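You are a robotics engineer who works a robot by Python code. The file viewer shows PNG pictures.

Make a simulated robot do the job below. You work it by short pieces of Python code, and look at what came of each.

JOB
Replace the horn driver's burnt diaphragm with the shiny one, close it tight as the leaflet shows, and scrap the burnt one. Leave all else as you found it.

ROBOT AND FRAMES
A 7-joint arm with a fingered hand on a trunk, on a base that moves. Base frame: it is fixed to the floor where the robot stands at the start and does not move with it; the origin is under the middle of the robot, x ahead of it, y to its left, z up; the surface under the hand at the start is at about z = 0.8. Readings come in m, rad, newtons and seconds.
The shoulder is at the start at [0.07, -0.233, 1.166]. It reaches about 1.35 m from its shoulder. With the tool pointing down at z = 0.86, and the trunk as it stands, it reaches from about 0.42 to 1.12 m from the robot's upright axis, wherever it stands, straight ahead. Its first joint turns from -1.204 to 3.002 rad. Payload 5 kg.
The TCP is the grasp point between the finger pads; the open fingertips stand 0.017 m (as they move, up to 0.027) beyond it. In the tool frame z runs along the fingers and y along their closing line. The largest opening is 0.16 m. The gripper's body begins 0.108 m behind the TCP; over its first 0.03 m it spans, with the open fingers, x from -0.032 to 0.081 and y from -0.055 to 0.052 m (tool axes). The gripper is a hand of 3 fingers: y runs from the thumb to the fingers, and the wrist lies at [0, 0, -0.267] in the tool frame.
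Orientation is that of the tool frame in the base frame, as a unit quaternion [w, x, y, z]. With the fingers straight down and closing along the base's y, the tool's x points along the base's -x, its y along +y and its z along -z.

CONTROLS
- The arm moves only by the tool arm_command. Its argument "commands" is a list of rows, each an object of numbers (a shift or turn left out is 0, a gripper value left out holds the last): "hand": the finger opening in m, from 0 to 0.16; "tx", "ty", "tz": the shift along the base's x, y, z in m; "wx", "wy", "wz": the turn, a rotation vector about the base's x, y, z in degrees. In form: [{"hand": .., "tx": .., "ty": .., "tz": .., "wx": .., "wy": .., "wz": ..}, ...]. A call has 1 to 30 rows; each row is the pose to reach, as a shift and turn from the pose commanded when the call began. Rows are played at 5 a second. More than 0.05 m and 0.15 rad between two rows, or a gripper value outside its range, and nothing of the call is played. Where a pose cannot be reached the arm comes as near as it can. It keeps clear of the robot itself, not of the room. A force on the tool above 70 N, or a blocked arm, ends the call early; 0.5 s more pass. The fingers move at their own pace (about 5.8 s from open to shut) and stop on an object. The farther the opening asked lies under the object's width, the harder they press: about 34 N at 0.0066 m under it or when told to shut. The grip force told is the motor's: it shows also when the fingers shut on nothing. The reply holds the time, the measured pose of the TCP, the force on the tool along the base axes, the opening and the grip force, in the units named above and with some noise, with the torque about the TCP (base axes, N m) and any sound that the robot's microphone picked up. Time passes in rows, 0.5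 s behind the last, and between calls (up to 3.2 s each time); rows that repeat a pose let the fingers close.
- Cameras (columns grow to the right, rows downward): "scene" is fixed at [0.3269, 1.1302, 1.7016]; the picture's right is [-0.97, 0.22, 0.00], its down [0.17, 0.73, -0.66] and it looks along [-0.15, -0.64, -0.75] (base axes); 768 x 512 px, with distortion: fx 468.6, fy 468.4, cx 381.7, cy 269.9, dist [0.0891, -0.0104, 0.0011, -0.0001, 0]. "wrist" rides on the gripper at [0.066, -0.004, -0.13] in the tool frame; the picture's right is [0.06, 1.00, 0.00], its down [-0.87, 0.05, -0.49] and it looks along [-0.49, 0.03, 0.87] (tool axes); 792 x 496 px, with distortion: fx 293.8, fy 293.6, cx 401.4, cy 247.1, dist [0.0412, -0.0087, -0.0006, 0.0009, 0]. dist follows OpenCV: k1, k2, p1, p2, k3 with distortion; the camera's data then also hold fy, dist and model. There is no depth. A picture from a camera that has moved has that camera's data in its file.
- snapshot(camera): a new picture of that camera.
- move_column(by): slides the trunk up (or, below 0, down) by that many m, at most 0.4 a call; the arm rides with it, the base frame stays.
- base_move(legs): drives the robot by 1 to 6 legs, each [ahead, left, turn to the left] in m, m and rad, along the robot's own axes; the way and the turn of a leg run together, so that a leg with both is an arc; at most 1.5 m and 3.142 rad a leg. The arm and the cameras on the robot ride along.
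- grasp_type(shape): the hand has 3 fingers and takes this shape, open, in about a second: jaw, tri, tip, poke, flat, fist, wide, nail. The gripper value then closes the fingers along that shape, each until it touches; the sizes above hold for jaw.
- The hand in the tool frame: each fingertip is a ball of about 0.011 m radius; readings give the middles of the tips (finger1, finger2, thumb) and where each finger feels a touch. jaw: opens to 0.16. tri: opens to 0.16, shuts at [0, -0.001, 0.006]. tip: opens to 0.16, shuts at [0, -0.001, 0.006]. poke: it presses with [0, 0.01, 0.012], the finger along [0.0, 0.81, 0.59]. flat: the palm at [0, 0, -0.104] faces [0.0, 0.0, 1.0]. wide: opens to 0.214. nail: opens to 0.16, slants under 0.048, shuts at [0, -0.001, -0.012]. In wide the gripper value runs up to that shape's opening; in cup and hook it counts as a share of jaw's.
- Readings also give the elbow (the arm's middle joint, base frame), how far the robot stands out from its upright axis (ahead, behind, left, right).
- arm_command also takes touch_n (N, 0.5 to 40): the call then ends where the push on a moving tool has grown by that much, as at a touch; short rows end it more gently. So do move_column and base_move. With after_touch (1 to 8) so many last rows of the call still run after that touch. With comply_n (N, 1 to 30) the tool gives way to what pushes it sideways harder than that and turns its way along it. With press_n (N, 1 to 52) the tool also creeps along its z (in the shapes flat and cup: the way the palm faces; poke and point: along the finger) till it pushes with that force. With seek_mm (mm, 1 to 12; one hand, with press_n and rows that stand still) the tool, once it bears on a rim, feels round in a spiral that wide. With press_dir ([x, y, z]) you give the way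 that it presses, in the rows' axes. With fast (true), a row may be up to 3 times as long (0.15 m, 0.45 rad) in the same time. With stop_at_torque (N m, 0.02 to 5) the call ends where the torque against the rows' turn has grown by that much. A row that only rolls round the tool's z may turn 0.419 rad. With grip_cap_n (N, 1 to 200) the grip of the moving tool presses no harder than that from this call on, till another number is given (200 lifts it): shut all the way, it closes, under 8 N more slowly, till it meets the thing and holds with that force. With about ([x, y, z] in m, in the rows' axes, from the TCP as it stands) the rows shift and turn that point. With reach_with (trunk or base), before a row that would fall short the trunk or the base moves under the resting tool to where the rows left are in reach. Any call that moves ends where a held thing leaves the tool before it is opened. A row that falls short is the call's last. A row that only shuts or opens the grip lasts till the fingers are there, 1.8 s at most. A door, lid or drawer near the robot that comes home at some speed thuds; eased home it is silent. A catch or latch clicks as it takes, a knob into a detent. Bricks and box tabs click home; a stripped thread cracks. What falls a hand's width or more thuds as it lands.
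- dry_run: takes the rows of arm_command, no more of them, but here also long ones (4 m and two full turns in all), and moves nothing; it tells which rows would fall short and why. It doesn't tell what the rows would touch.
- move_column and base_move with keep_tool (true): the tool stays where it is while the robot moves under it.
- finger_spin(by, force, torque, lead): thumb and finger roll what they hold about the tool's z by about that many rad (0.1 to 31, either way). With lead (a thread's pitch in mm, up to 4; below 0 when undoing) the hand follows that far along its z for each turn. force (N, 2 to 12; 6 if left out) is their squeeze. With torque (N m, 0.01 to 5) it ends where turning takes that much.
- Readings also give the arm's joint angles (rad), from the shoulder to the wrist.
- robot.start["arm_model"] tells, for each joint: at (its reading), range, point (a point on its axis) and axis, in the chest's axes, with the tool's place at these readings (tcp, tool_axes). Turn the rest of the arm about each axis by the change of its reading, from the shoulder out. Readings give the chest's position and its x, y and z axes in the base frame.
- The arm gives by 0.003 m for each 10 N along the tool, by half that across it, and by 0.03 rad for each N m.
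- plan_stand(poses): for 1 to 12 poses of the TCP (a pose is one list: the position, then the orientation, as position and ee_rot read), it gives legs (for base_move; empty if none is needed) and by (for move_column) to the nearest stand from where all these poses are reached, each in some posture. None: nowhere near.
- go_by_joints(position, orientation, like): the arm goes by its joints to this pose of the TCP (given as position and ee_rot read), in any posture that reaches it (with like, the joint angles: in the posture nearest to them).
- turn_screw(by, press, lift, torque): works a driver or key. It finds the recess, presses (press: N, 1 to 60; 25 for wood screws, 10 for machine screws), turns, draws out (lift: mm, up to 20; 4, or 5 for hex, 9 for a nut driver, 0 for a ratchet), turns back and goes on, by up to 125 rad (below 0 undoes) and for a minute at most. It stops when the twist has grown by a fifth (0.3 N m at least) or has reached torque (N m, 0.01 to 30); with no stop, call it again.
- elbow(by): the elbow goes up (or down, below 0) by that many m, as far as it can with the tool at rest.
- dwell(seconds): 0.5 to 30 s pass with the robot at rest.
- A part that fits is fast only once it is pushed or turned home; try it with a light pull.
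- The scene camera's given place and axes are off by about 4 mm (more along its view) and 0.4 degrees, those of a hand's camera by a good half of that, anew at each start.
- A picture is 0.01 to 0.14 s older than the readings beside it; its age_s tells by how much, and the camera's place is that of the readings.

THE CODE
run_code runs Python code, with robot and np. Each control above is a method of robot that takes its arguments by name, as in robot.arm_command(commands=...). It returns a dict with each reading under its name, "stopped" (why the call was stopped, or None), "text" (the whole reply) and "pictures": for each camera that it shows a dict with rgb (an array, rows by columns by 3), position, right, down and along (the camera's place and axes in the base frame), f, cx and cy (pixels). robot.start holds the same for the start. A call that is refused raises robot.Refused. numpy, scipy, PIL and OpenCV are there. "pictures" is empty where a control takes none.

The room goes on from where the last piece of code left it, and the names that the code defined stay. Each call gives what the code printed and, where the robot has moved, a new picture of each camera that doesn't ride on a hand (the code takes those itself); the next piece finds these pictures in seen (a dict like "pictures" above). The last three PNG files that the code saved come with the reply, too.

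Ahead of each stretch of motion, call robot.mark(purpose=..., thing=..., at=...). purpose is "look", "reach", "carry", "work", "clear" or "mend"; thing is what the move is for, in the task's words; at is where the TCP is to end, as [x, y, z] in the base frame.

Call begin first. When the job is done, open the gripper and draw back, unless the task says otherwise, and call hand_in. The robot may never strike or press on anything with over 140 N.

Request:
begin()

```text
The code runs in /workdir/runs/start0.
t: 0.0
position: [0.4984, -0.5208, 1.0098]
ee_rot: [-0.001, 0.0, 1.0, 0.001]
force: [0.3, -0.8, 0.4]
moment: [-0.01, -0.01, 0.02]
width: 0.1599
grip_force: 0.0
shape: jaw
fingertips: [[0.015, 0.0908, 0.007], [-0.0153, 0.0895, 0.0071], [-0.0007, -0.0916, 0.0048]]
joint angles: [-0.047, 2.072, 0.182, 2.246, -1.333, 0.456, 0.791]
elbow: [0.1216, -0.7236, 1.4394]
trunk travel left (down, up): [-0.556, 0.384]
robot x, y, heading: [0.0009, -0.0028, 0.001]
stands out: [0.56, 0.28, 0.28, 0.832]
chest position: [0.0032, -0.0073, 1.1649]
chest axes: [[1.0, 0.0, -0.0021], [0.0, 1.0, 0.0055], [0.0021, -0.0055, 1.0]]
at 0 s; pictures: scene
```

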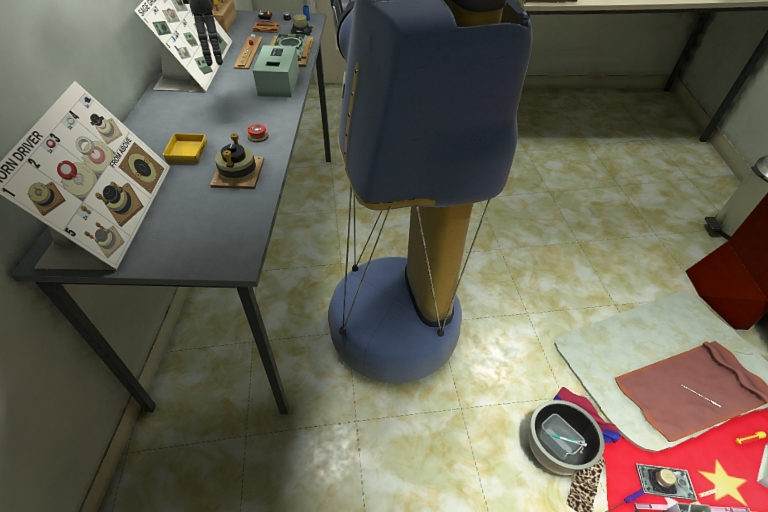

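```python
from PIL import Image
import cv2, json
print(robot.start.keys())
print(robot.start['arm_model'])
s=robot.snapshot(camera='scene'); w=robot.snapshot(camera='wrist')
print(s['text']); print(w['text'])
S0=s['pictures']['scene']; W0=w['pictures']['wrist']
print({k:v for k,v in S0.items() if k!='rgb'})
print({k:v for k,v in W0.items() if k!='rgb'})
def crop(p,box,sc,name):
    im=p['rgb'] if isinstance(p,dict) else p
    x0,y0,x1,y1=box
    c=cv2.resize(np.ascontiguousarray(im[y0:y1,x0:x1]).astype(np.uint8),None,fx=sc,fy=sc,interpolation=cv2.INTER_CUBIC)
    Image.fromarray(c).save(name)
crop(S0,(0,70,180,280),5,'a.png')
crop(S0,(150,100,290,200),8,'b.png')
Image.fromarray(W0['rgb']).save('c.png')
```

```text
dict_keys(['stopped', 'text', 't', 'position', 'ee_rot', 'force', 'moment', 'width', 'grip_force', 'shape', 'fingertips', 'joint angles', 'elbow', 'trunk travel left (down, up)', 'robot x, y, heading', 'stands out', 'chest position', 'chest axes', 'pictures', 'arm_model'])
{'at': [-0.04747, 2.0724, 0.18134, 2.24641, -1.33308, 0.4564, 0.78994], 'range': [[-1.15192, 2.96706], [-0.40143, 2.56563], [-2.56563, 2.56563], [0.03491, 2.51327], [-1.46608, 1.46608], [-2.00713, 2.00713], [-3.00197, 3.00197]], 'point': [[0.0675, -0.1388, 0.0015], [0.0675, -0.2267, 0.0019], [0.0712, -0.374, 0.0837], [0.117, -0.7144, 0.2787], [0.4628, -0.4772, 0.2043], [0.4926, -0.5073, 0.1201], [0.4928, -0.5079, 0.0651]], 'axis': [[0.0, -1.0, 0.0055], [-0.999, 0.0003, 0.0453], [0.0218, -0.8741, 0.4852], [-0.1411, 0.4778, 0.8671], [0.636, -0.6275, 0.4492], [0.7041, 0.71, -0.0051], [0.0032, -0.0103, -0.9999]], 'slides': [False, False, False, False, False, False, False], 'tcp': [0.4934, -0.5101, -0.1466], 'tool_axes': [[-1.0, 0.0003, -0.0032], [0.0003, 0.9999, -0.0103], [0.0032, -0.0103, -0.9999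]]}
taken
taken
{'position': array([0.3269, 1.1302, 1.7016]), 'right': array([-0.9744,  0.2247,  0.    ]), 'down': array([ 0.1692,  0.734 , -0.6577]), 'along': array([-0.1478, -0.6409, -0.7533]), 'f': 468.6, 'cx': 381.7, 'cy': 269.9, 'fy': 468.4, 'dist': array([ 0.0891, -0.0104,  0.0011, -0.0001,  0.    ]), 'model': 'radial', 'age_s': 0.04}
{'position': array([ 0.4313, -0.5252,  1.1409]), 'right': array([-6.32e-02,  9.98e-01,  7.00e-04]), 'down': array([0.8702, 0.0548, 0.4896]), 'along': array([ 0.4886,  0.0316, -0.8719]), 'f': 293.8, 'cx': 401.4, 'cy': 247.1, 'fy': 293.6, 'dist': array([ 0.0412, -0.0087, -0.0006,  0.0009,  0.    ]), 'model': 'radial', 'age_s': 0.034}
at 0 s; pictures: a.png, b.png, c.png
```

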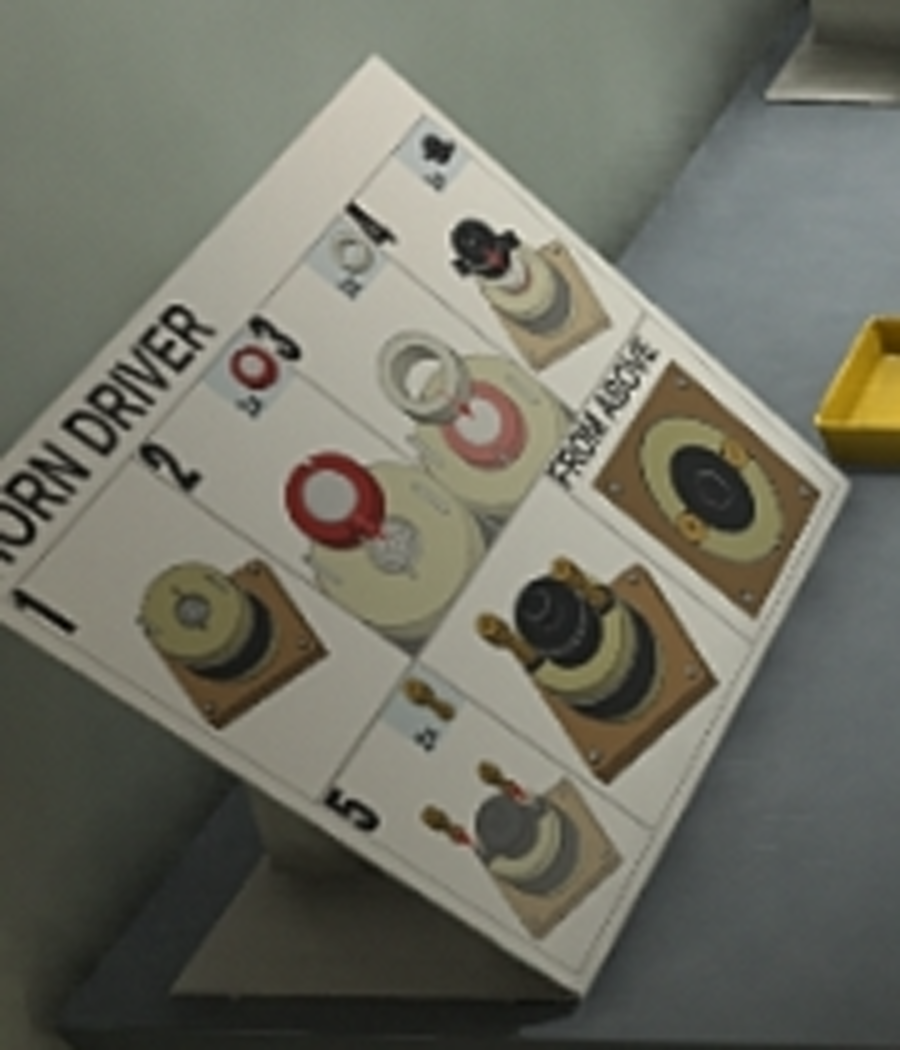

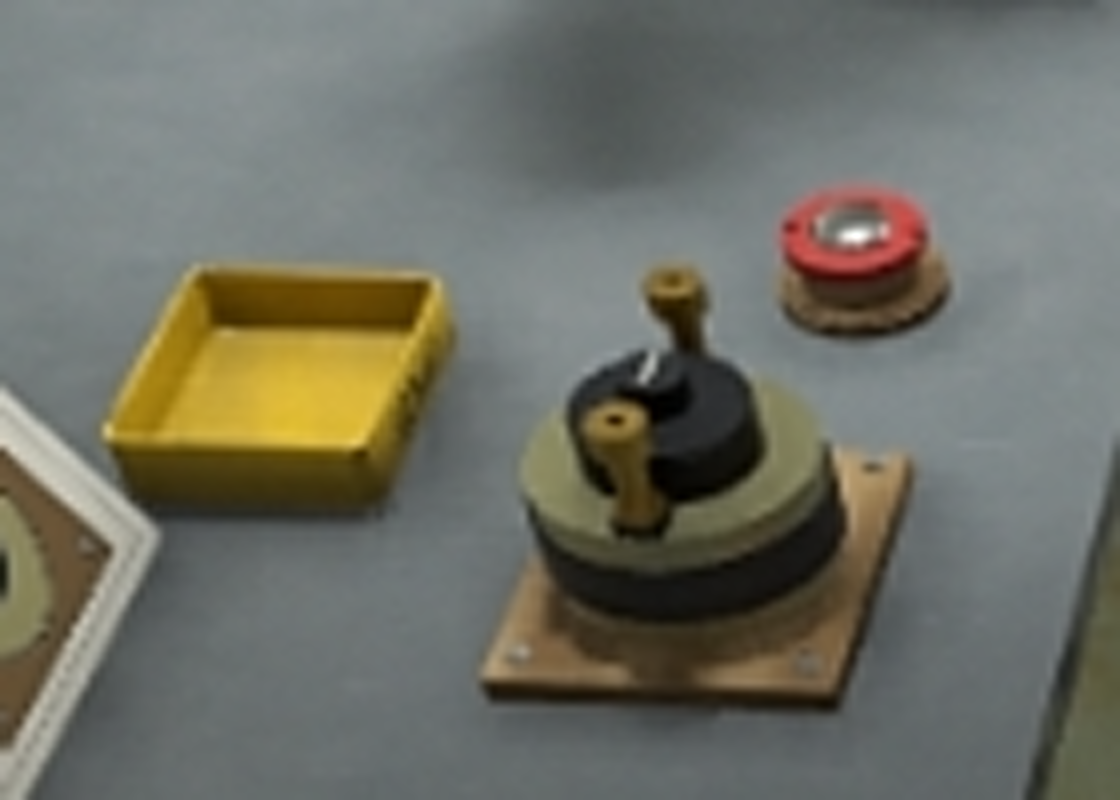

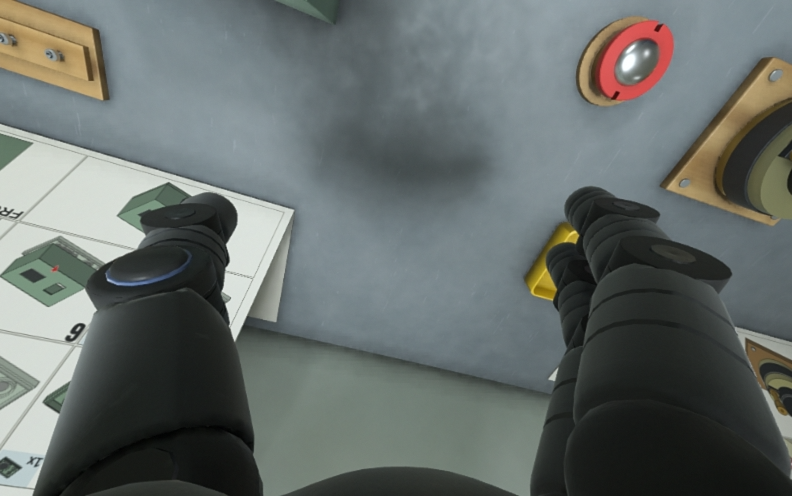

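```python
from scipy.spatial.transform import Rotation as Rot
def KD(p):
    return np.array([[p['f'],0,p['cx']],[0,p.get('fy',p['f']),p['cy']],[0,0,1.]]),np.array(p['dist'],float)
def RC(p): return np.array([p['right'],p['down'],p['along']],float)
def ray(p,u,v):
    K,D=KD(p); n=cv2.undistortPoints(np.array([[[u,v]]],float),K,D)[0,0]
    d=RC(p).T@np.array([n[0],n[1],1.]); return np.array(p['position'],float),d/np.linalg.norm(d)
def onz(p,u,v,z):
    o,d=ray(p,u,v); return o+d*(z-o[2])/d[2]
def proj(p,X):
    X=np.atleast_2d(np.array(X,float)); K,D=KD(p)
    Xc=(X-p['position'])@RC(p).T
    return cv2.projectPoints(Xc,np.zeros(3),np.zeros(3),K,D)[0][:,0]
def tri(obs):
    A=np.zeros((3,3));b=np.zeros(3)
    for p,u,v in obs:
        o,d=ray(p,u,v);M=np.eye(3)-np.outer(d,d);A+=M;b+=M@o
    X=np.linalg.solve(A,b)
    return X,[np.round(proj(p,X)[0]-[u,v],1) for p,u,v in obs]
np.set_printoptions(precision=4,suppress=True)
def sc(u,v): return (150+(u+.5)/8-.5,100+(v+.5)/8-.5)
print('dia',tri([(S0,*sc(855,228)),(W0,637,62)]))
print('board screw',tri([(S0,*sc(872,466)),(W0,776,75)]))
print('tray corner',tri([(S0,*sc(197,268)),(W0,527,277)]))
for n,(u,v) in dict(b1=(484,680),b2=(836,690),b3=(912,456)).items(): print(n,onz(S0,*sc(u,v),0.81))
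for n,(u,v) in dict(t1=(197,268),t2=(440,275),t3=(365,452),t4=(106,435)).items(): print(n,onz(S0,*sc(u,v),0.835))
for z in (0.88,0.9,0.92,0.94):
  print(z,[onz(S0,*sc(u,v),z) for u,v in [(617,420),(673,282),(648,370)]])
for u,v in [(257,282),(14,276),(325,15),(115,268),(170,167)]: print(onz(S0,u,v,0.8))
# average several pictures
def avg(cam,n=8):
    ps=[robot.snapshot(camera=cam)['pictures'][cam] for _ in range(n)]
    p=dict(ps[-1]); p['rgb']=np.mean([q['rgb'].astype(float) for q in ps],0).round().astype(np.uint8)
    for k in ('position','right','down','along'): p[k]=np.mean([q[k] for q in ps],0)
    return p
SA=avg('scene')
src=np.array([[-25,163],[75,81],[170,167],[116,269]],np.float32)
H=cv2.getPerspectiveTransform(src,np.array([[0,0],[1200,0],[1200,900],[0,900]],np.float32))
Image.fromarray(cv2.warpPerspective(SA['rgb'],H,(1200,900),flags=cv2.INTER_LANCZOS4)).save('a.png')
WA=avg('wrist')
crop(WA,(560,0,792,240),4,'b.png')
crop(SA,(130,0,340,110),6,'c.png')
```

```text
dia (array([ 0.4131, -0.3171,  0.826 ]), [array([ 1.9, -0.3]), array([-2.9,  8.2])])
board screw (array([ 0.4173, -0.1737,  0.8098]), [array([ 2.4, -0.4]), array([-4.8,  9. ])])
tray corner (array([ 0.6654, -0.3409,  0.8164]), [array([4.8, 1.8]), array([-1.4, 10.4])])
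b1 [ 0.5709 -0.069   0.81  ]
b2 [ 0.4462 -0.0362  0.81  ]
b3 [ 0.409  -0.1764  0.81  ]
t1 [ 0.673  -0.3234  0.835 ]
t2 [ 0.5805 -0.3001  0.835 ]
t3 [ 0.6072 -0.1843  0.835 ]
t4 [ 0.7008 -0.2144  0.835 ]
0.88 [array([ 0.5051, -0.118 ,  0.88  ]), array([ 0.4826, -0.2039,  0.88  ]), array([ 0.4934, -0.1476,  0.88  ])]
0.9 [array([ 0.5008, -0.0876,  0.9   ]), array([ 0.4788, -0.1714,  0.9   ]), array([ 0.4893, -0.1165,  0.9   ])]
0.92 [array([ 0.4965, -0.0572,  0.92  ]), array([ 0.475, -0.139,  0.92 ]), array([ 0.4853, -0.0854,  0.92  ])]
0.94 [array([ 0.4921, -0.0268,  0.94  ]), array([ 0.4712, -0.1065,  0.94  ]), array([ 0.4812, -0.0542,  0.94  ])]
[0.4606 0.3323 0.8   ]
[1.0193 0.1818 0.8   ]
[ 0.0529 -1.2319  0.8   ]
[0.7975 0.2068 0.8   ]
[ 0.6911 -0.1945  0.8   ]
at 0 s; pictures: a.png, b.png, c.png
```

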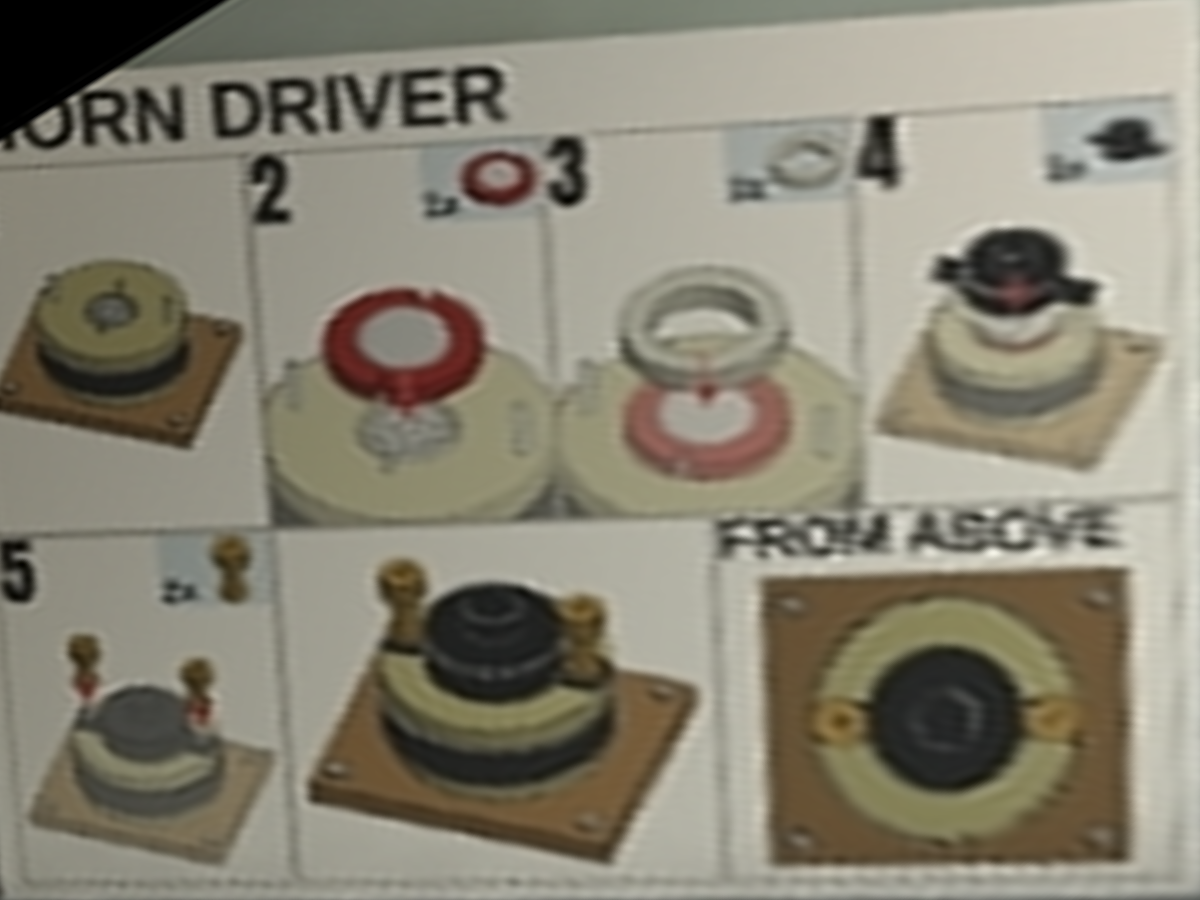

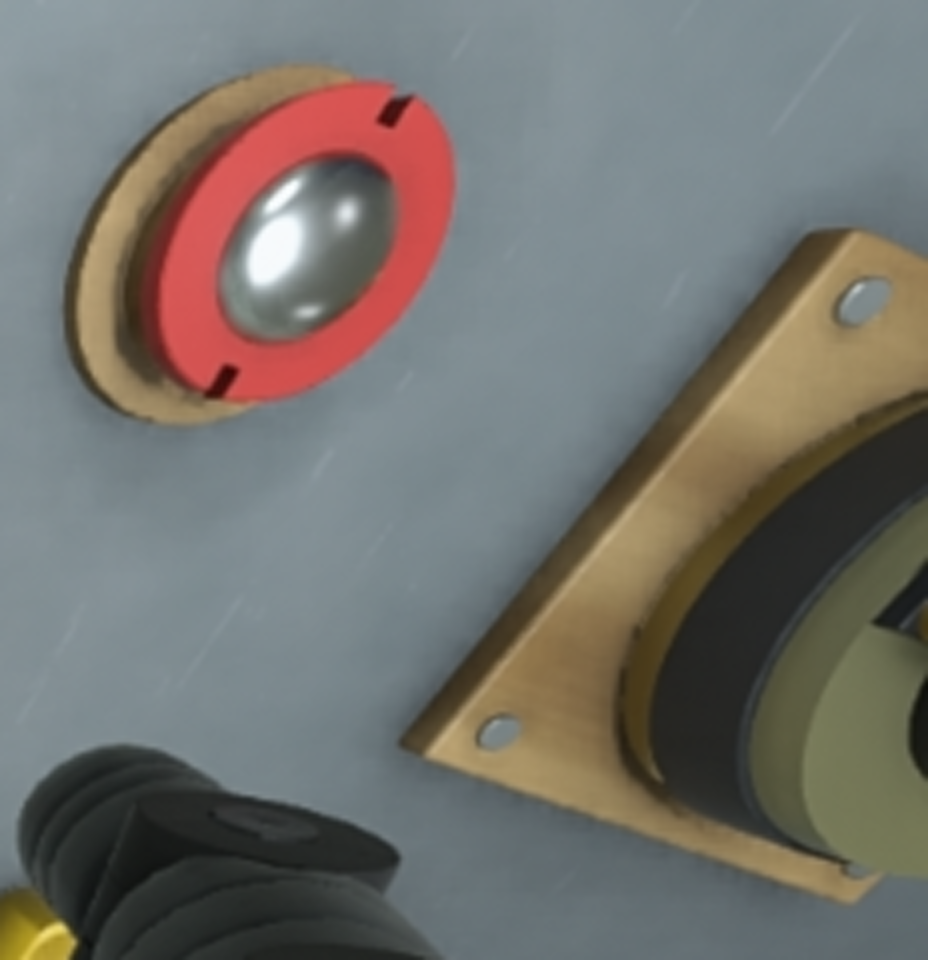

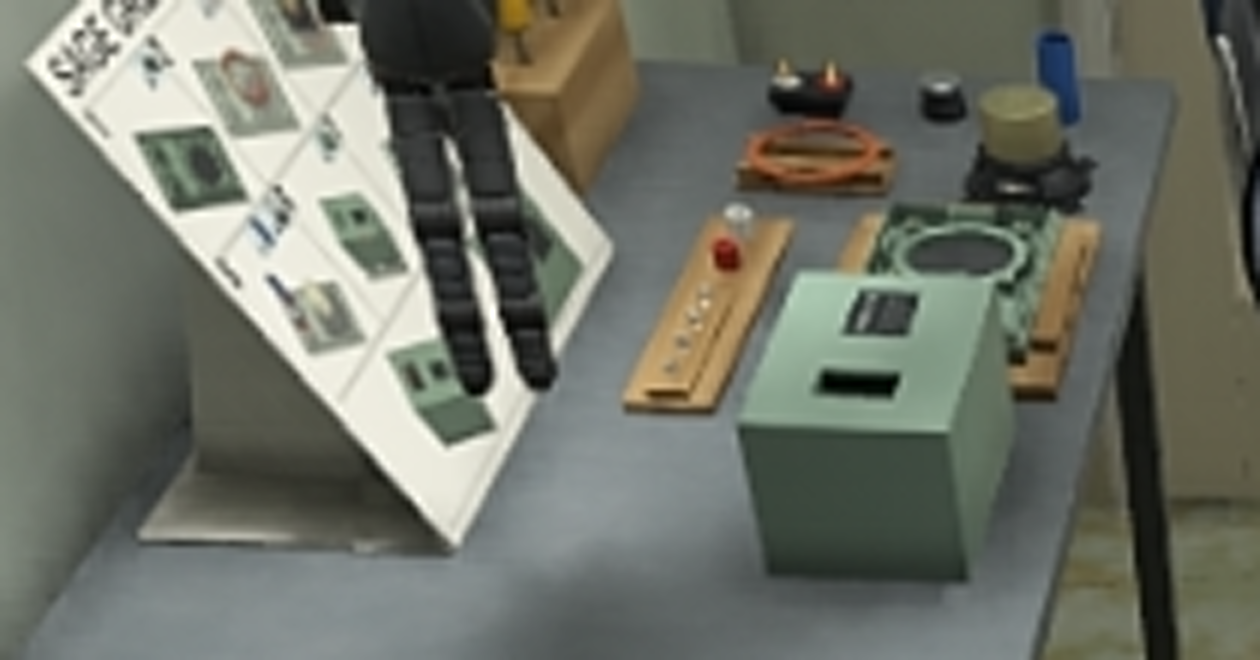

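```python
print(w.keys())
R0=np.diag([-1.,1,-1])
def Ryaw(psi): return Rot.from_euler('z',psi,degrees=True).as_matrix()@R0
def q2R(q): return Rot.from_quat([q[1],q[2],q[3],q[0]]).as_matrix()
def yawof(R): return np.degrees(np.arctan2(-R[0,1],R[1,1]))
class St: pass
st=St(); st.p=np.array(robot.start['position']); st.R=Ryaw(0); st.h=0.16; st.last=robot.start
def rows_for(wps,v=0.03,wv=0.12,hand=None,minrows=1,hold=0):
    # wps: list of (pos, R); eased path through them
    P=[st.p]+[np.array(a,float) for a,b in wps]; Rs=[st.R]+[b for a,b in wps]
    L=[max(np.linalg.norm(P[i+1]-P[i])/v,Rot.from_matrix(Rs[i+1]@Rs[i].T).magnitude()/wv,1e-6) for i in range(len(wps))]
    C=np.r_[0,np.cumsum(L)]; n=max(minrows,int(np.ceil(C[-1]*1.25)))
    rows=[]
    for k in range(1,n+1):
        t=k/n; s=(t-0.25*np.sin(2*np.pi*t)/(2*np.pi))*C[-1]
        i=min(np.searchsorted(C,s,side='right')-1,len(L)-1); f=(s-C[i])/L[i]
        p=P[i]+(P[i+1]-P[i])*f
        R=Rot.from_rotvec(Rot.from_matrix(Rs[i+1]@Rs[i].T).as_rotvec()*f).as_matrix()@Rs[i]
        d=p-st.p; r=np.degrees(Rot.from_matrix(R@st.R.T).as_rotvec())
        row=dict(tx=float(d[0]),ty=float(d[1]),tz=float(d[2]),wx=float(r[0]),wy=float(r[1]),wz=float(r[2]))
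        if hand is not None: row['hand']=float(hand)
        rows.append(row)
    return rows+[dict(rows[-1]) for _ in range(hold)]
for psi in (75,-105):
  for tgt in ([0.479,-0.17,0.9],[0.5,-0.085,0.9],[0.413,-0.317,0.83],[0.64,-0.26,0.84],[0.49,-0.125,0.86],[0.54,0.04,0.82]):
    d=np.array(tgt)-st.p
    r=robot.dry_run(commands=[dict(tx=d[0],ty=d[1],tz=0,wz=psi),dict(tx=d[0],ty=d[1],tz=d[2],wz=psi)])
    print(psi,tgt,r['text'])
```

```text
dict_keys(['stopped', 'text', 'taken', 'pictures'])
75 [0.479, -0.17, 0.9] every row is in reach
fingertips at the last pose, as now bent (base frame): [[0.387, -0.161, 0.895], [0.394, -0.132, 0.895], [0.566, -0.193, 0.897]]
75 [0.5, -0.085, 0.9] would fall short: row 2 (row 2: joint 1, 2 at its end (1 is at the shoulder); short by 0.025 m and 0.0 rad; another posture of the arm reaches the last pose; with reach_with the robot looks for a place from which the rows are in reach)
fingertips at the last pose, as now bent (base frame): [[0.408, -0.076, 0.895], [0.415, -0.047, 0.895], [0.587, -0.108, 0.897]]
75 [0.413, -0.317, 0.83] would fall short: row 1, 2 (row 1: joint 4 at its end (1 is at the shoulder); short by 0.066 m and 0.401 rad; the last pose is in reach with the trunk moved by 0.15 m; with reach_with the robot looks for a place from which the rows are in reach)
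fingertips at the last pose, as now bent (base frame): [[0.321, -0.308, 0.825], [0.328, -0.279, 0.825], [0.5, -0.34, 0.827]]
75 [0.64, -0.26, 0.84] every row is in reach
fingertips at the last pose, as now bent (base frame): [[0.548, -0.251, 0.835], [0.555, -0.222, 0.835], [0.727, -0.283, 0.837]]
75 [0.49, -0.125, 0.86] every row is in reach
fingertips at the last pose, as now bent (base frame): [[0.398, -0.116, 0.855], [0.405, -0.087, 0.855], [0.577, -0.148, 0.857]]
75 [0.54, 0.04, 0.82] would fall short: row 1, 2 (row 1: joint 2, 5 at its end (1 is at the shoulder); short by 0.118 m and 0.262 rad; another posture of the arm reaches the last pose; with reach_with the robot looks for a place from which the rows are in reach)
fingertips at the last pose, as now bent (base frame): [[0.448, 0.049, 0.815], [0.455, 0.078, 0.815], [0.627, 0.017, 0.817]]
-105 [0.479, -0.17, 0.9] would fall short: row 1, 2 (row 1: joint 4, 7 at its end (1 is at the shoulder); short by 0.07 m and 0.367 rad; another posture of the arm reaches the last pose; with reach_with the robot looks for a place from which the rows are in reach)
fingertips at the last pose, as now bent (base frame): [[0.568, -0.178, 0.895], [0.56, -0.207, 0.895], [0.388, -0.146, 0.897]]
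-105 [0.5, -0.085, 0.9] would fall short: row 1, 2 (row 1: joint 7 at its end (1 is at the shoulder); short by 0.106 m and 0.436 rad; another posture of the arm reaches the last pose; with reach_with the robot looks for a place from which the rows are in reach)
fingertips at the last pose, as now bent (base frame): [[0.589, -0.093, 0.895], [0.581, -0.122, 0.895], [0.409, -0.061, 0.897]]
-105 [0.413, -0.317, 0.83] would fall short: row 1, 2 (row 1: joint 2, 4 at its end (1 is at the shoulder); short by 0.063 m and 0.506 rad; the last pose is in reach with the trunk moved by 0.25 m; with reach_with the robot looks for a place from which the rows are in reach)
fingertips at the last pose, as now bent (base frame): [[0.502, -0.325, 0.825], [0.494, -0.354, 0.825], [0.322, -0.293, 0.827]]
-105 [0.64, -0.26, 0.84] would fall short: row 1, 2 (row 1: joint 5, 7 at its end (1 is at the shoulder); short by 0.006 m and 0.035 rad; the last pose is in reach with the trunk moved by 0.1 m; with reach_with the robot looks for a place from which the rows are in reach)
fingertips at the last pose, as now bent (base frame): [[0.729, -0.268, 0.835], [0.721, -0.297, 0.835], [0.549, -0.236, 0.837]]
-105 [0.49, -0.125, 0.86] would fall short: row 1, 2 (row 1: joint 7 at its end (1 is at the shoulder); short by 0.089 m and 0.401 rad; another posture of the arm reaches the last pose; with reach_with the robot looks for a place from which the rows are in reach)
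fingertips at the last pose, as now bent (base frame): [[0.579, -0.133, 0.855], [0.571, -0.162, 0.855], [0.399, -0.101, 0.857]]
-105 [0.54, 0.04, 0.82] would fall short: row 1, 2 (row 1: joint 7 at its end (1 is at the shoulder); short by 0.158 m and 0.506 rad; another posture of the arm reaches the last pose; with reach_with the robot looks for a place from which the rows are in reach)
fingertips at the last pose, as now bent (base frame): [[0.629, 0.032, 0.815], [0.621, 0.003, 0.815], [0.449, 0.064, 0.817]]
at 0 s; pictures: scene
```

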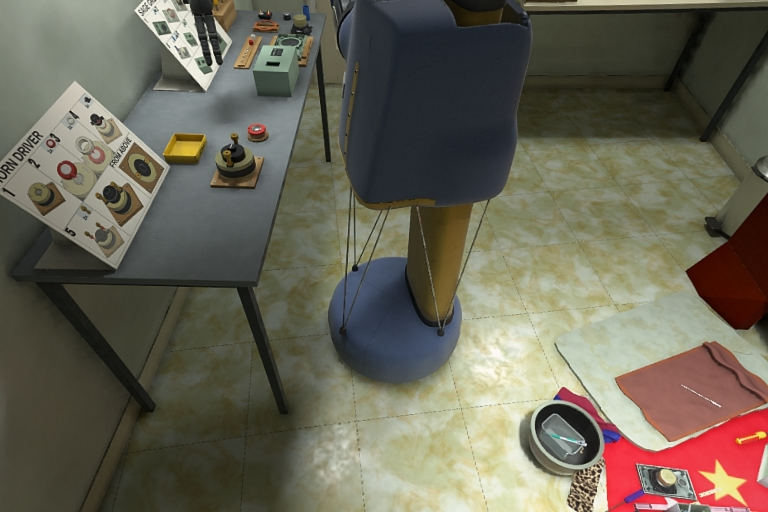

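```python
from scipy.optimize import least_squares, minimize
AM=robot.start['arm_model']; q0=np.array(AM['at']); RG=np.array(AM['range']); PT=np.array(AM['point']); AX=np.array(AM['axis']); AX/=np.linalg.norm(AX,axis=1)[:,None]
def fk(q):
    R=np.eye(3); t=np.zeros(3); el=None
    for i in range(7):
        if i==3: el=R@PT[3]+t
        Ri=cv2.Rodrigues(AX[i]*(q[i]-q0[i]))[0]; ti=PT[i]-Ri@PT[i]
        t=R@ti+t; R=R@Ri
    return R@np.array(AM['tcp'])+t, R@np.array(AM['tool_axes']).T, el
def ik(p,R,qi):
    def f(q):
        a,B,_=fk(q); m=np.minimum(q-RG[:,0],RG[:,1]-q)
        return np.r_[(a-p)*100,cv2.Rodrigues(B@R.T)[0].ravel()*30,0.5*np.exp(-m/0.35)]
    r=least_squares(f,qi,max_nfev=40); q=r.x
    return q,np.minimum(q-RG[:,0],RG[:,1]-q).min(),np.linalg.norm(r.fun[:6])
T=[[0.479,-0.17,0.97],[0.5,-0.085,0.9],[0.413,-0.317,0.83],[0.413,-0.317,0.93],[0.64,-0.26,0.84],[0.54,0.04,0.82]]
import itertools
for bx,by,dz in [(0,0,0),(0,0,.25),(0,.2,0),(0,.3,0),(0,.35,0),(-.08,.3,0),(-.15,.3,0),(0,.3,.1),(0,.3,.2),(-.08,.3,.1),(-.08,.3,.2),(-.15,.3,.1),(-.15,.3,.2),(-.1,.2,.1),(-.1,.2,.2),(-.1,.2,0),(-.2,.2,0)]:
    c=np.array([0.003+bx,-0.007+by,1.165+dz]); out=[]
    for t in T:
        q,m,e=ik(np.array(t)-c,Ryaw(75),q0); out.append(round(m,2) if e<0.1 else -9)
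    q,m,e=ik(np.array([.49,-.125,.88])-c,Ryaw(75),q0)
    print((bx,by,dz),np.array(out),q.round(2),(fk(q)[2]+c).round(2))
```

```text
(0, 0, 0) [ 0.02 -0.06 -0.1  -0.12  0.13 -9.  ] [-0.97  2.57  1.05  2.46 -1.08  0.19  0.49] [ 0.48 -0.51  1.43]
(0, 0, 0.25) [-0.03 -0.21 -0.09  0.02 -0.11 -9.  ] [-1.32  2.73  0.73  2.29 -0.84 -0.26  0.37] [ 0.59 -0.43  1.52]
(0, 0.2, 0) [0.06 0.05 0.09 0.08 0.33 0.02] [-0.63  2.25  0.55  2.47 -1.03  0.19  0.03] [ 0.31 -0.46  1.45]
(0, 0.3, 0) [0.15 0.1  0.24 0.24 0.39 0.15] [-0.4   2.16  0.24  2.4  -1.02  0.21 -0.23] [ 0.23 -0.39  1.45]
(0, 0.35, 0) [0.21 0.15 0.33 0.32 0.41 0.16] [-0.29  2.14  0.08  2.35 -1.01  0.22 -0.36] [ 0.19 -0.35  1.45]
(-0.08, 0.3, 0) [0.31 0.28 0.37 0.37 0.31 0.13] [-0.57  2.21  0.38  2.23 -1.02  0.25 -0.28] [ 0.2  -0.38  1.44]
(-0.15, 0.3, 0) [0.3  0.26 0.47 0.39 0.23 0.09] [-0.69  2.26  0.47  2.08 -1.02  0.3  -0.33] [ 0.18 -0.35  1.44]
(0, 0.3, 0.1) [0.14 0.13 0.29 0.24 0.34 0.1 ] [-0.66  2.13  0.27  2.36 -0.94  0.01 -0.25] [ 0.29 -0.4   1.49]
(0, 0.3, 0.2) [ 0.18  0.19  0.38  0.29  0.15 -0.05] [-0.9   2.19  0.25  2.29 -0.76 -0.14 -0.29] [ 0.35 -0.38  1.55]
(-0.08, 0.3, 0.1) [0.3  0.29 0.42 0.37 0.23 0.07] [-0.77  2.21  0.38  2.2  -0.92  0.09 -0.29] [ 0.25 -0.38  1.49]
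(-0.08, 0.3, 0.2) [ 0.33  0.18  0.43  0.42  0.07 -0.06] [-0.96  2.27  0.33  2.14 -0.74 -0.03 -0.3 ] [ 0.32 -0.35  1.55]
(-0.15, 0.3, 0.1) [0.35 0.25 0.53 0.47 0.13 0.03] [-0.85  2.28  0.45  2.05 -0.9   0.17 -0.32] [ 0.23 -0.35  1.49]
(-0.15, 0.3, 0.2) [ 0.34  0.13  0.27  0.53 -0.01 -0.08] [-1.01  2.34  0.38  2.   -0.73  0.07 -0.31] [ 0.28 -0.33  1.55]
(-0.1, 0.2, 0.1) [ 0.26  0.17  0.32  0.27  0.16 -0.06] [-0.91  2.35  0.57  2.22 -0.92  0.08 -0.08] [ 0.31 -0.42  1.49]
(-0.1, 0.2, 0.2) [ 0.28  0.08  0.24  0.32  0.02 -0.14] [-1.06  2.42  0.48  2.16 -0.76 -0.04 -0.1 ] [ 0.37 -0.39  1.55]
(-0.1, 0.2, 0) [ 0.28  0.2   0.27  0.26  0.23 -0.01] [-0.75  2.31  0.63  2.25 -1.03  0.25 -0.08] [ 0.26 -0.43  1.44]
(-0.2, 0.2, 0) [ 0.21  0.13  0.4   0.35  0.11 -0.06] [-0.86  2.39  0.69  2.01 -1.04  0.31 -0.19] [ 0.21 -0.4   1.43]
at 0 s; pictures: none, as the robot has not moved
```

```python
for n,(u,v) in dict(mat=(556,342),mat2=(575,375),sock=(556,395),bowl=(530,420),leg=(284,412),leg2=(329,160),mat3=(620,318),baseF=(330,320),baseL=(400,382),baseB=(461,320)).items(): print(n,onz(S0,u,v,0.0))
T=[[0.479,-0.17,0.97],[0.5,-0.085,0.9],[0.413,-0.317,0.83],[0.64,-0.26,0.84],[0.53,-0.3,0.82],[0.5,-0.42,0.82],[0.52,0.03,0.82]]
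for bx,by,th,dz in [(0,.35,0,0),(-.04,.35,0,0),(0,.4,0,0),(0,.45,0,0),(0,.3,15,0),(0,.3,30,0),(-.04,.3,15,0),(-.04,.3,30,0),(-.04,.3,15,.1),(-.04,.3,30,.1),(-.04,.3,30,.2),(-.08,.2,25,0),(-.08,.2,25,.1),(-.12,.1,30,0.),(-.15,.1,30,0.1)]:
    c=np.array([0.003+bx,-0.007+by,1.165+dz]); out=[]; Rb=Rot.from_euler('z',th,degrees=True).as_matrix()
    for t in T:
        q,m,e=ik(Rb.T@(np.array(t)-c),Ryaw(75-th),q0); out.append(round(m,2) if e<0.1 else -9)
    q,m,e=ik(Rb.T@(np.array([.49,-.125,.88])-c),Ryaw(75-th),q0)
    print((bx,by,th,dz),np.array(out),q.round(2),(Rb@fk(q)[2]+c).round(2))
```

```text
mat [-0.6298  0.2382 -0.    ]
mat2 [-0.6302  0.3941  0.    ]
sock [-0.5177  0.4567  0.    ]
bowl [-0.3776  0.5276  0.    ]
leg [0.5123 0.2934 0.    ]
leg2 [ 0.1047 -1.2455  0.    ]
mat3 [-0.9517  0.1838  0.    ]
baseF [ 0.2804 -0.0834  0.    ]
baseL [0.055  0.2744 0.    ]
baseB [-0.2808  0.0456 -0.    ]
(0, 0.35, 0, 0) [0.21 0.15 0.33 0.41 0.49 0.5  0.12] [-0.29  2.14  0.08  2.35 -1.01  0.22 -0.36] [ 0.19 -0.35  1.45]
(-0.04, 0.35, 0, 0) [0.29 0.23 0.39 0.37 0.48 0.5  0.21] [-0.39  2.15  0.18  2.27 -1.01  0.24 -0.37] [ 0.18 -0.35  1.45]
(0, 0.4, 0, 0) [0.28 0.2  0.42 0.43 0.5  0.51 0.15] [-0.2   2.13 -0.06  2.29 -1.    0.24 -0.48] [ 0.16 -0.31  1.45]
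(0, 0.45, 0, 0) [0.36 0.26 0.47 0.43 0.5  0.51 0.19] [-0.12  2.12 -0.18  2.22 -0.99  0.26 -0.6 ] [ 0.14 -0.26  1.45]
(0, 0.3, 15, 0) [ 0.08  0.01  0.21  0.48  0.35  0.42 -0.  ] [ 0.21  2.15 -0.47  2.48 -0.99  0.18 -0.28] [ 0.22 -0.38  1.46]
(0, 0.3, 30, 0) [ 0.06 -0.04  0.09  0.37  0.25  0.2  -0.08] [ 0.74  2.32 -1.07  2.52 -1.04  0.17 -0.4 ] [ 0.19 -0.36  1.45]
(-0.04, 0.3, 15, 0) [0.15 0.09 0.26 0.48 0.42 0.45 0.08] [ 0.11  2.13 -0.38  2.4  -0.99  0.2  -0.29] [ 0.22 -0.37  1.46]
(-0.04, 0.3, 30, 0) [ 0.12  0.03  0.12  0.41  0.3   0.25 -0.  ] [ 0.66  2.27 -1.01  2.45 -1.03  0.19 -0.39] [ 0.19 -0.35  1.45]
(-0.04, 0.3, 15, 0.1) [0.14 0.11 0.31 0.58 0.47 0.56 0.14] [-0.1   2.03 -0.38  2.37 -0.91  0.01 -0.31] [ 0.27 -0.39  1.5 ]
(-0.04, 0.3, 30, 0.1) [0.11 0.06 0.28 0.52 0.42 0.38 0.06] [ 0.56  2.15 -1.16  2.42 -0.88 -0.02 -0.41] [ 0.26 -0.36  1.51]
(-0.04, 0.3, 30, 0.2) [0.14 0.13 0.39 0.63 0.52 0.54 0.17] [ 0.45  2.   -1.27  2.34 -0.73 -0.18 -0.46] [ 0.33 -0.36  1.56]
(-0.08, 0.2, 25, 0) [0.08 0.05 0.15 0.48 0.33 0.38 0.09] [ 0.15  2.14 -0.41  2.46 -0.99  0.19 -0.09] [ 0.27 -0.42  1.46]
(-0.08, 0.2, 25, 0.1) [0.07 0.08 0.2  0.53 0.37 0.5  0.15] [-0.06  2.03 -0.42  2.42 -0.91 -0.02 -0.12] [ 0.34 -0.42  1.5 ]
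(-0.12, 0.1, 30, 0.0) [0.07 0.08 0.07 0.47 0.28 0.36 0.16] [-0.04  2.13 -0.19  2.45 -1.    0.19  0.1 ] [ 0.34 -0.46  1.46]
(-0.15, 0.1, 30, 0.1) [0.13 0.17 0.18 0.58 0.39 0.46 0.25] [-0.32  2.04 -0.12  2.35 -0.93  0.02  0.05] [ 0.37 -0.45  1.49]
at 0 s; pictures: none, as the robot has not moved
```

```python
robot.mark(purpose='reach',thing="horn driver's thumb nut",at=[0.478,-0.12,1.01])
r=robot.base_move(legs=[[-0.02,0.40,0.0]]); print(r['text']); st.last=r
W1=avg('wrist'); print({k:v for k,v in W1.items() if k!='rgb'})
crop(W1,(0,0,792,496),2,'a.png')
crop(W1,(300,0,520,200),5,'b.png')
```

```text
t: 2.5
position: [0.4808, -0.123, 1.0086]
ee_rot: [-0.001, -0.002, 1.0, 0.002]
force: [-0.8, 0.3, -0.9]
moment: [0.01, 0.01, 0.0]
width: 0.16
grip_force: 0.0
shape: jaw
fingertips: [[0.0146, 0.0897, 0.0066], [-0.0151, 0.0896, 0.0065], [-0.0007, -0.0916, 0.0048]]
joint angles: [-0.047, 2.07, 0.178, 2.244, -1.333, 0.456, 0.787]
elbow: [0.1007, -0.324, 1.437]
trunk travel left (down, up): [-0.556, 0.384]
robot x, y, heading: [-0.0201, 0.3996, 0.009]
stands out: [0.561, 0.28, 0.28, 0.834]
chest position: [-0.0185, 0.3898, 1.1659]
chest axes: [[1.0, 0.0061, -0.0024], [-0.006, 1.0, 0.0061], [0.0024, -0.0061, 1.0]]
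{'position': array([ 0.4146, -0.1278,  1.1411]), 'right': array([-0.0661,  0.9978,  0.0018]), 'down': array([0.8706, 0.0568, 0.4885]), 'along': array([ 0.4874,  0.0339, -0.8725]), 'f': 293.8, 'cx': 401.4, 'cy': 247.1, 'fy': 293.6, 'dist': array([ 0.0412, -0.0087, -0.0006,  0.0009,  0.    ]), 'model': 'radial', 'age_s': 0.028}
at 3 s; pictures: scene, a.png, b.png
```

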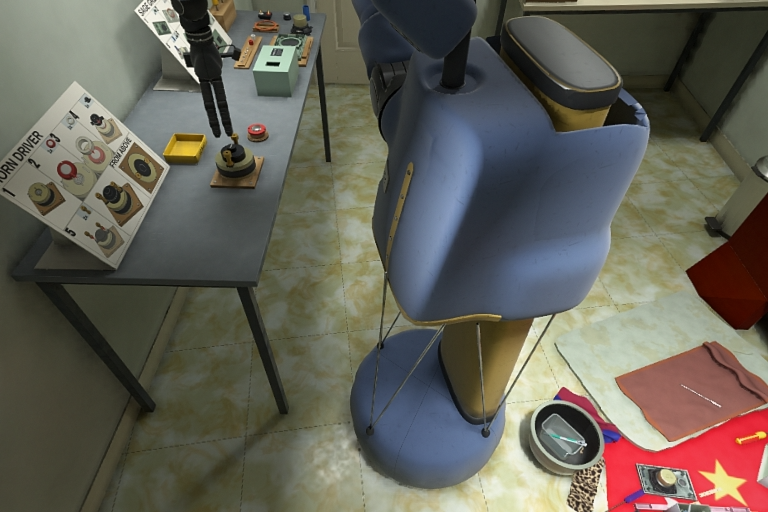

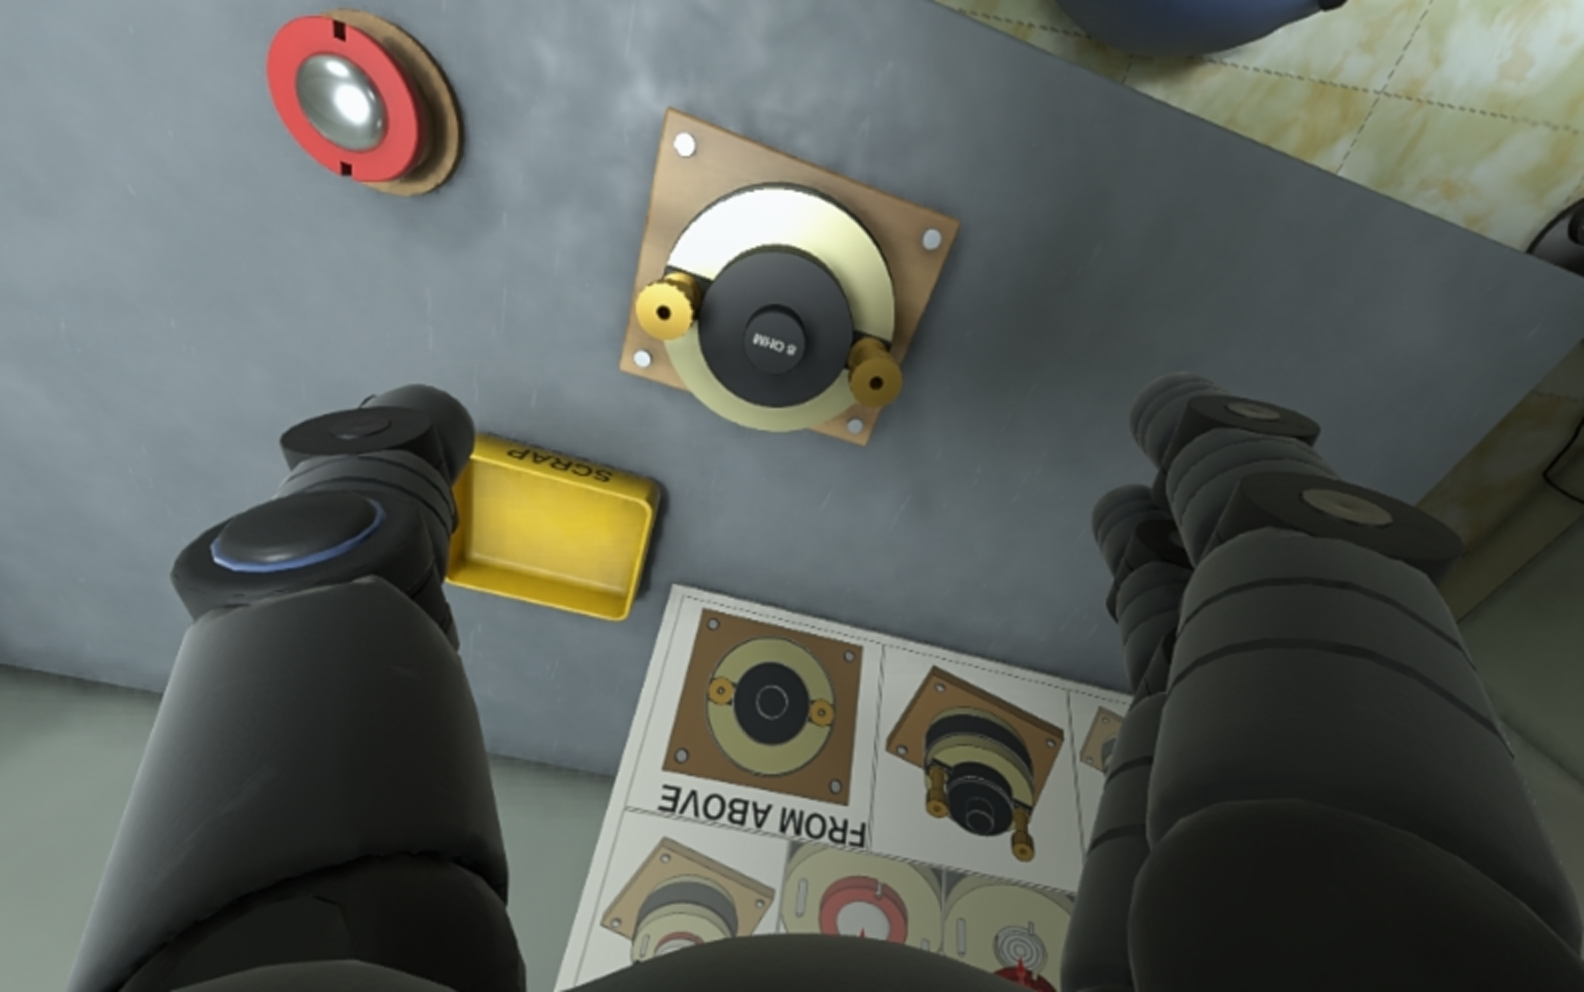

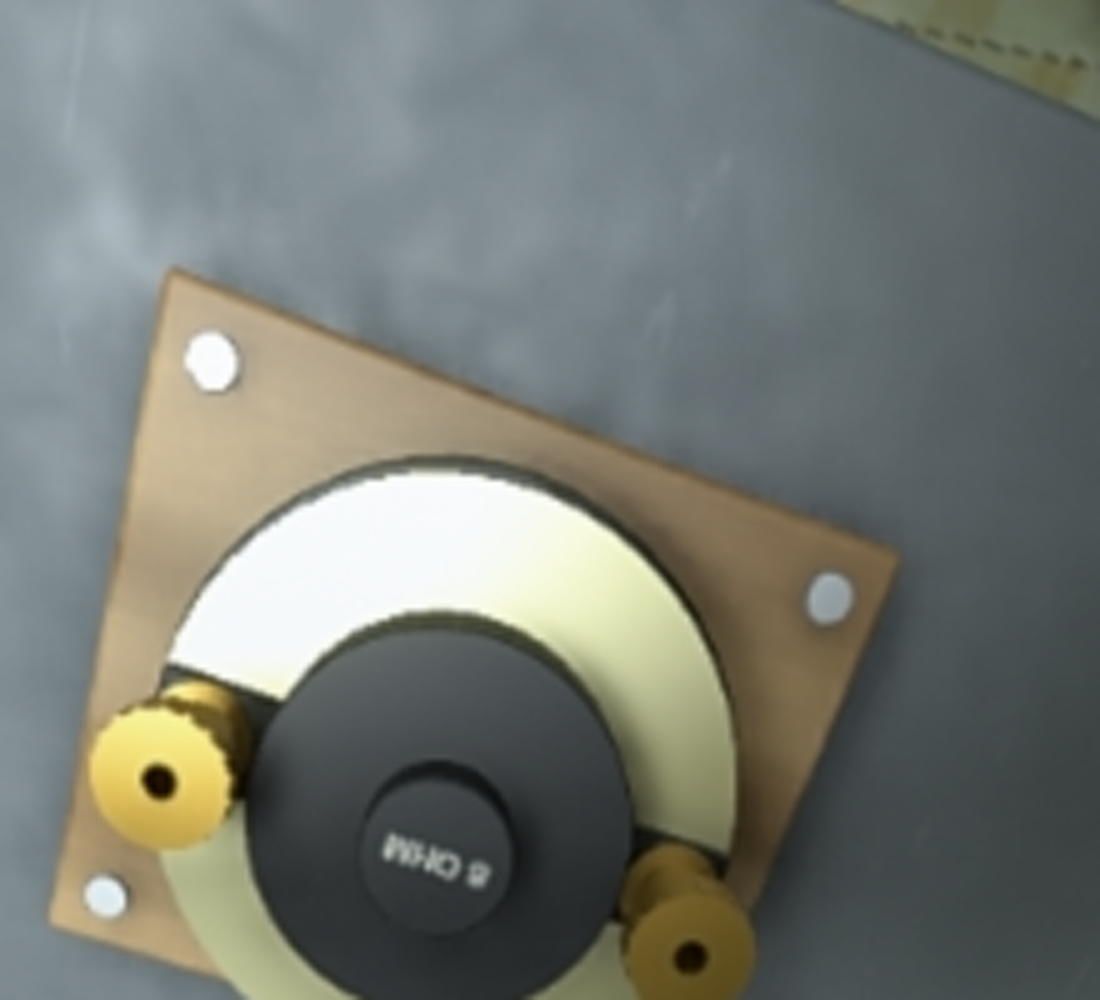

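```python
def c2(u,v,x0=0,y0=0,s=2): return (x0+(u+.5)/s-.5,y0+(v+.5)/s-.5)
print('nutR',tri([(SA,*sc(673,282)),(W1,*c2(159,781,300,0,5))]))
print('nutL',tri([(SA,*sc(617,420)),(W1,*c2(690,957,300,0,5))]))
print('knob',tri([(SA,*sc(648,370)),(W1,*c2(437,858,300,0,5))]))
print('scr1',tri([(WA,*c2(865,301,560,0,4)),(W1,*c2(212,361,300,0,5))]))
print('scr2',tri([(WA,*c2(501,732,560,0,4)),(W1,*c2(106,897,300,0,5))]))
print('n1',tri([(WA,*c2(388,124,560,0,4)),(W1,*c2(339,39))]))
print('n2',tri([(WA,*c2(230,367,560,0,4)),(W1,*c2(346,164))]))
# leaflet rectified through the FROM ABOVE board's corners
src=np.array([c2(703,609),c2(862,645),c2(848,805),c2(662,769)],np.float32)
dst=np.array([[1150,900],[870,900],[870,620],[1150,620]],np.float32)
H=cv2.getPerspectiveTransform(src,dst)
Image.fromarray(cv2.warpPerspective(W1['rgb'],H,(1250,950),flags=cv2.INTER_LANCZOS4)[250:,300:]).resize((1425,1050)).save('a.png')
def ortho(p,c,z,half,res,yaw=0):
    n=int(2*half/res); g=(np.arange(n)-(n-1)/2)*res
    U,V=np.meshgrid(g,g); cs,sn=np.cos(np.radians(yaw)),np.sin(np.radians(yaw))
    a,b=-V,-U
    X=np.stack([c[0]+a*cs-b*sn,c[1]+a*sn+b*cs,np.full_like(U,z)],-1).reshape(-1,3)
    uv=proj(p,X).reshape(n,n,2).astype(np.float32)
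    return cv2.remap(p['rgb'],uv[...,0],uv[...,1],cv2.INTER_CUBIC)
Image.fromarray(np.hstack([ortho(W1,[.416,-.317],.83,.045,.00015),ortho(WA,[.416,-.317],.83,.045,.00015)])).save('b.png')
```

```text
nutR (array([ 0.4758, -0.1815,  0.8927]), [array([1.5, 0.2]), array([-0.1,  5.5])])
nutL (array([ 0.4978, -0.091 ,  0.8965]), [array([1.4, 0.2]), array([-0.6,  4.3])])
knob (array([ 0.4873, -0.1356,  0.8864]), [array([1.7, 0.2]), array([-0.5,  5.5])])
scr1 (array([ 0.4109, -0.1831,  0.818 ]), [array([-0.4,  0.7]), array([-0. , -0.6])])
scr2 (array([ 0.5133, -0.2102,  0.8185]), [array([-0.2,  0.9]), array([-0. , -0.9])])
n1 (array([ 0.3862, -0.318 ,  0.8353]), [array([-0.2,  0.4]), array([-0.2, -0.4])])
n2 (array([ 0.4305, -0.3301,  0.8345]), [array([-0.2,  0.7]), array([-0.2, -0.7])])
at 3 s; pictures: a.png, b.png
```

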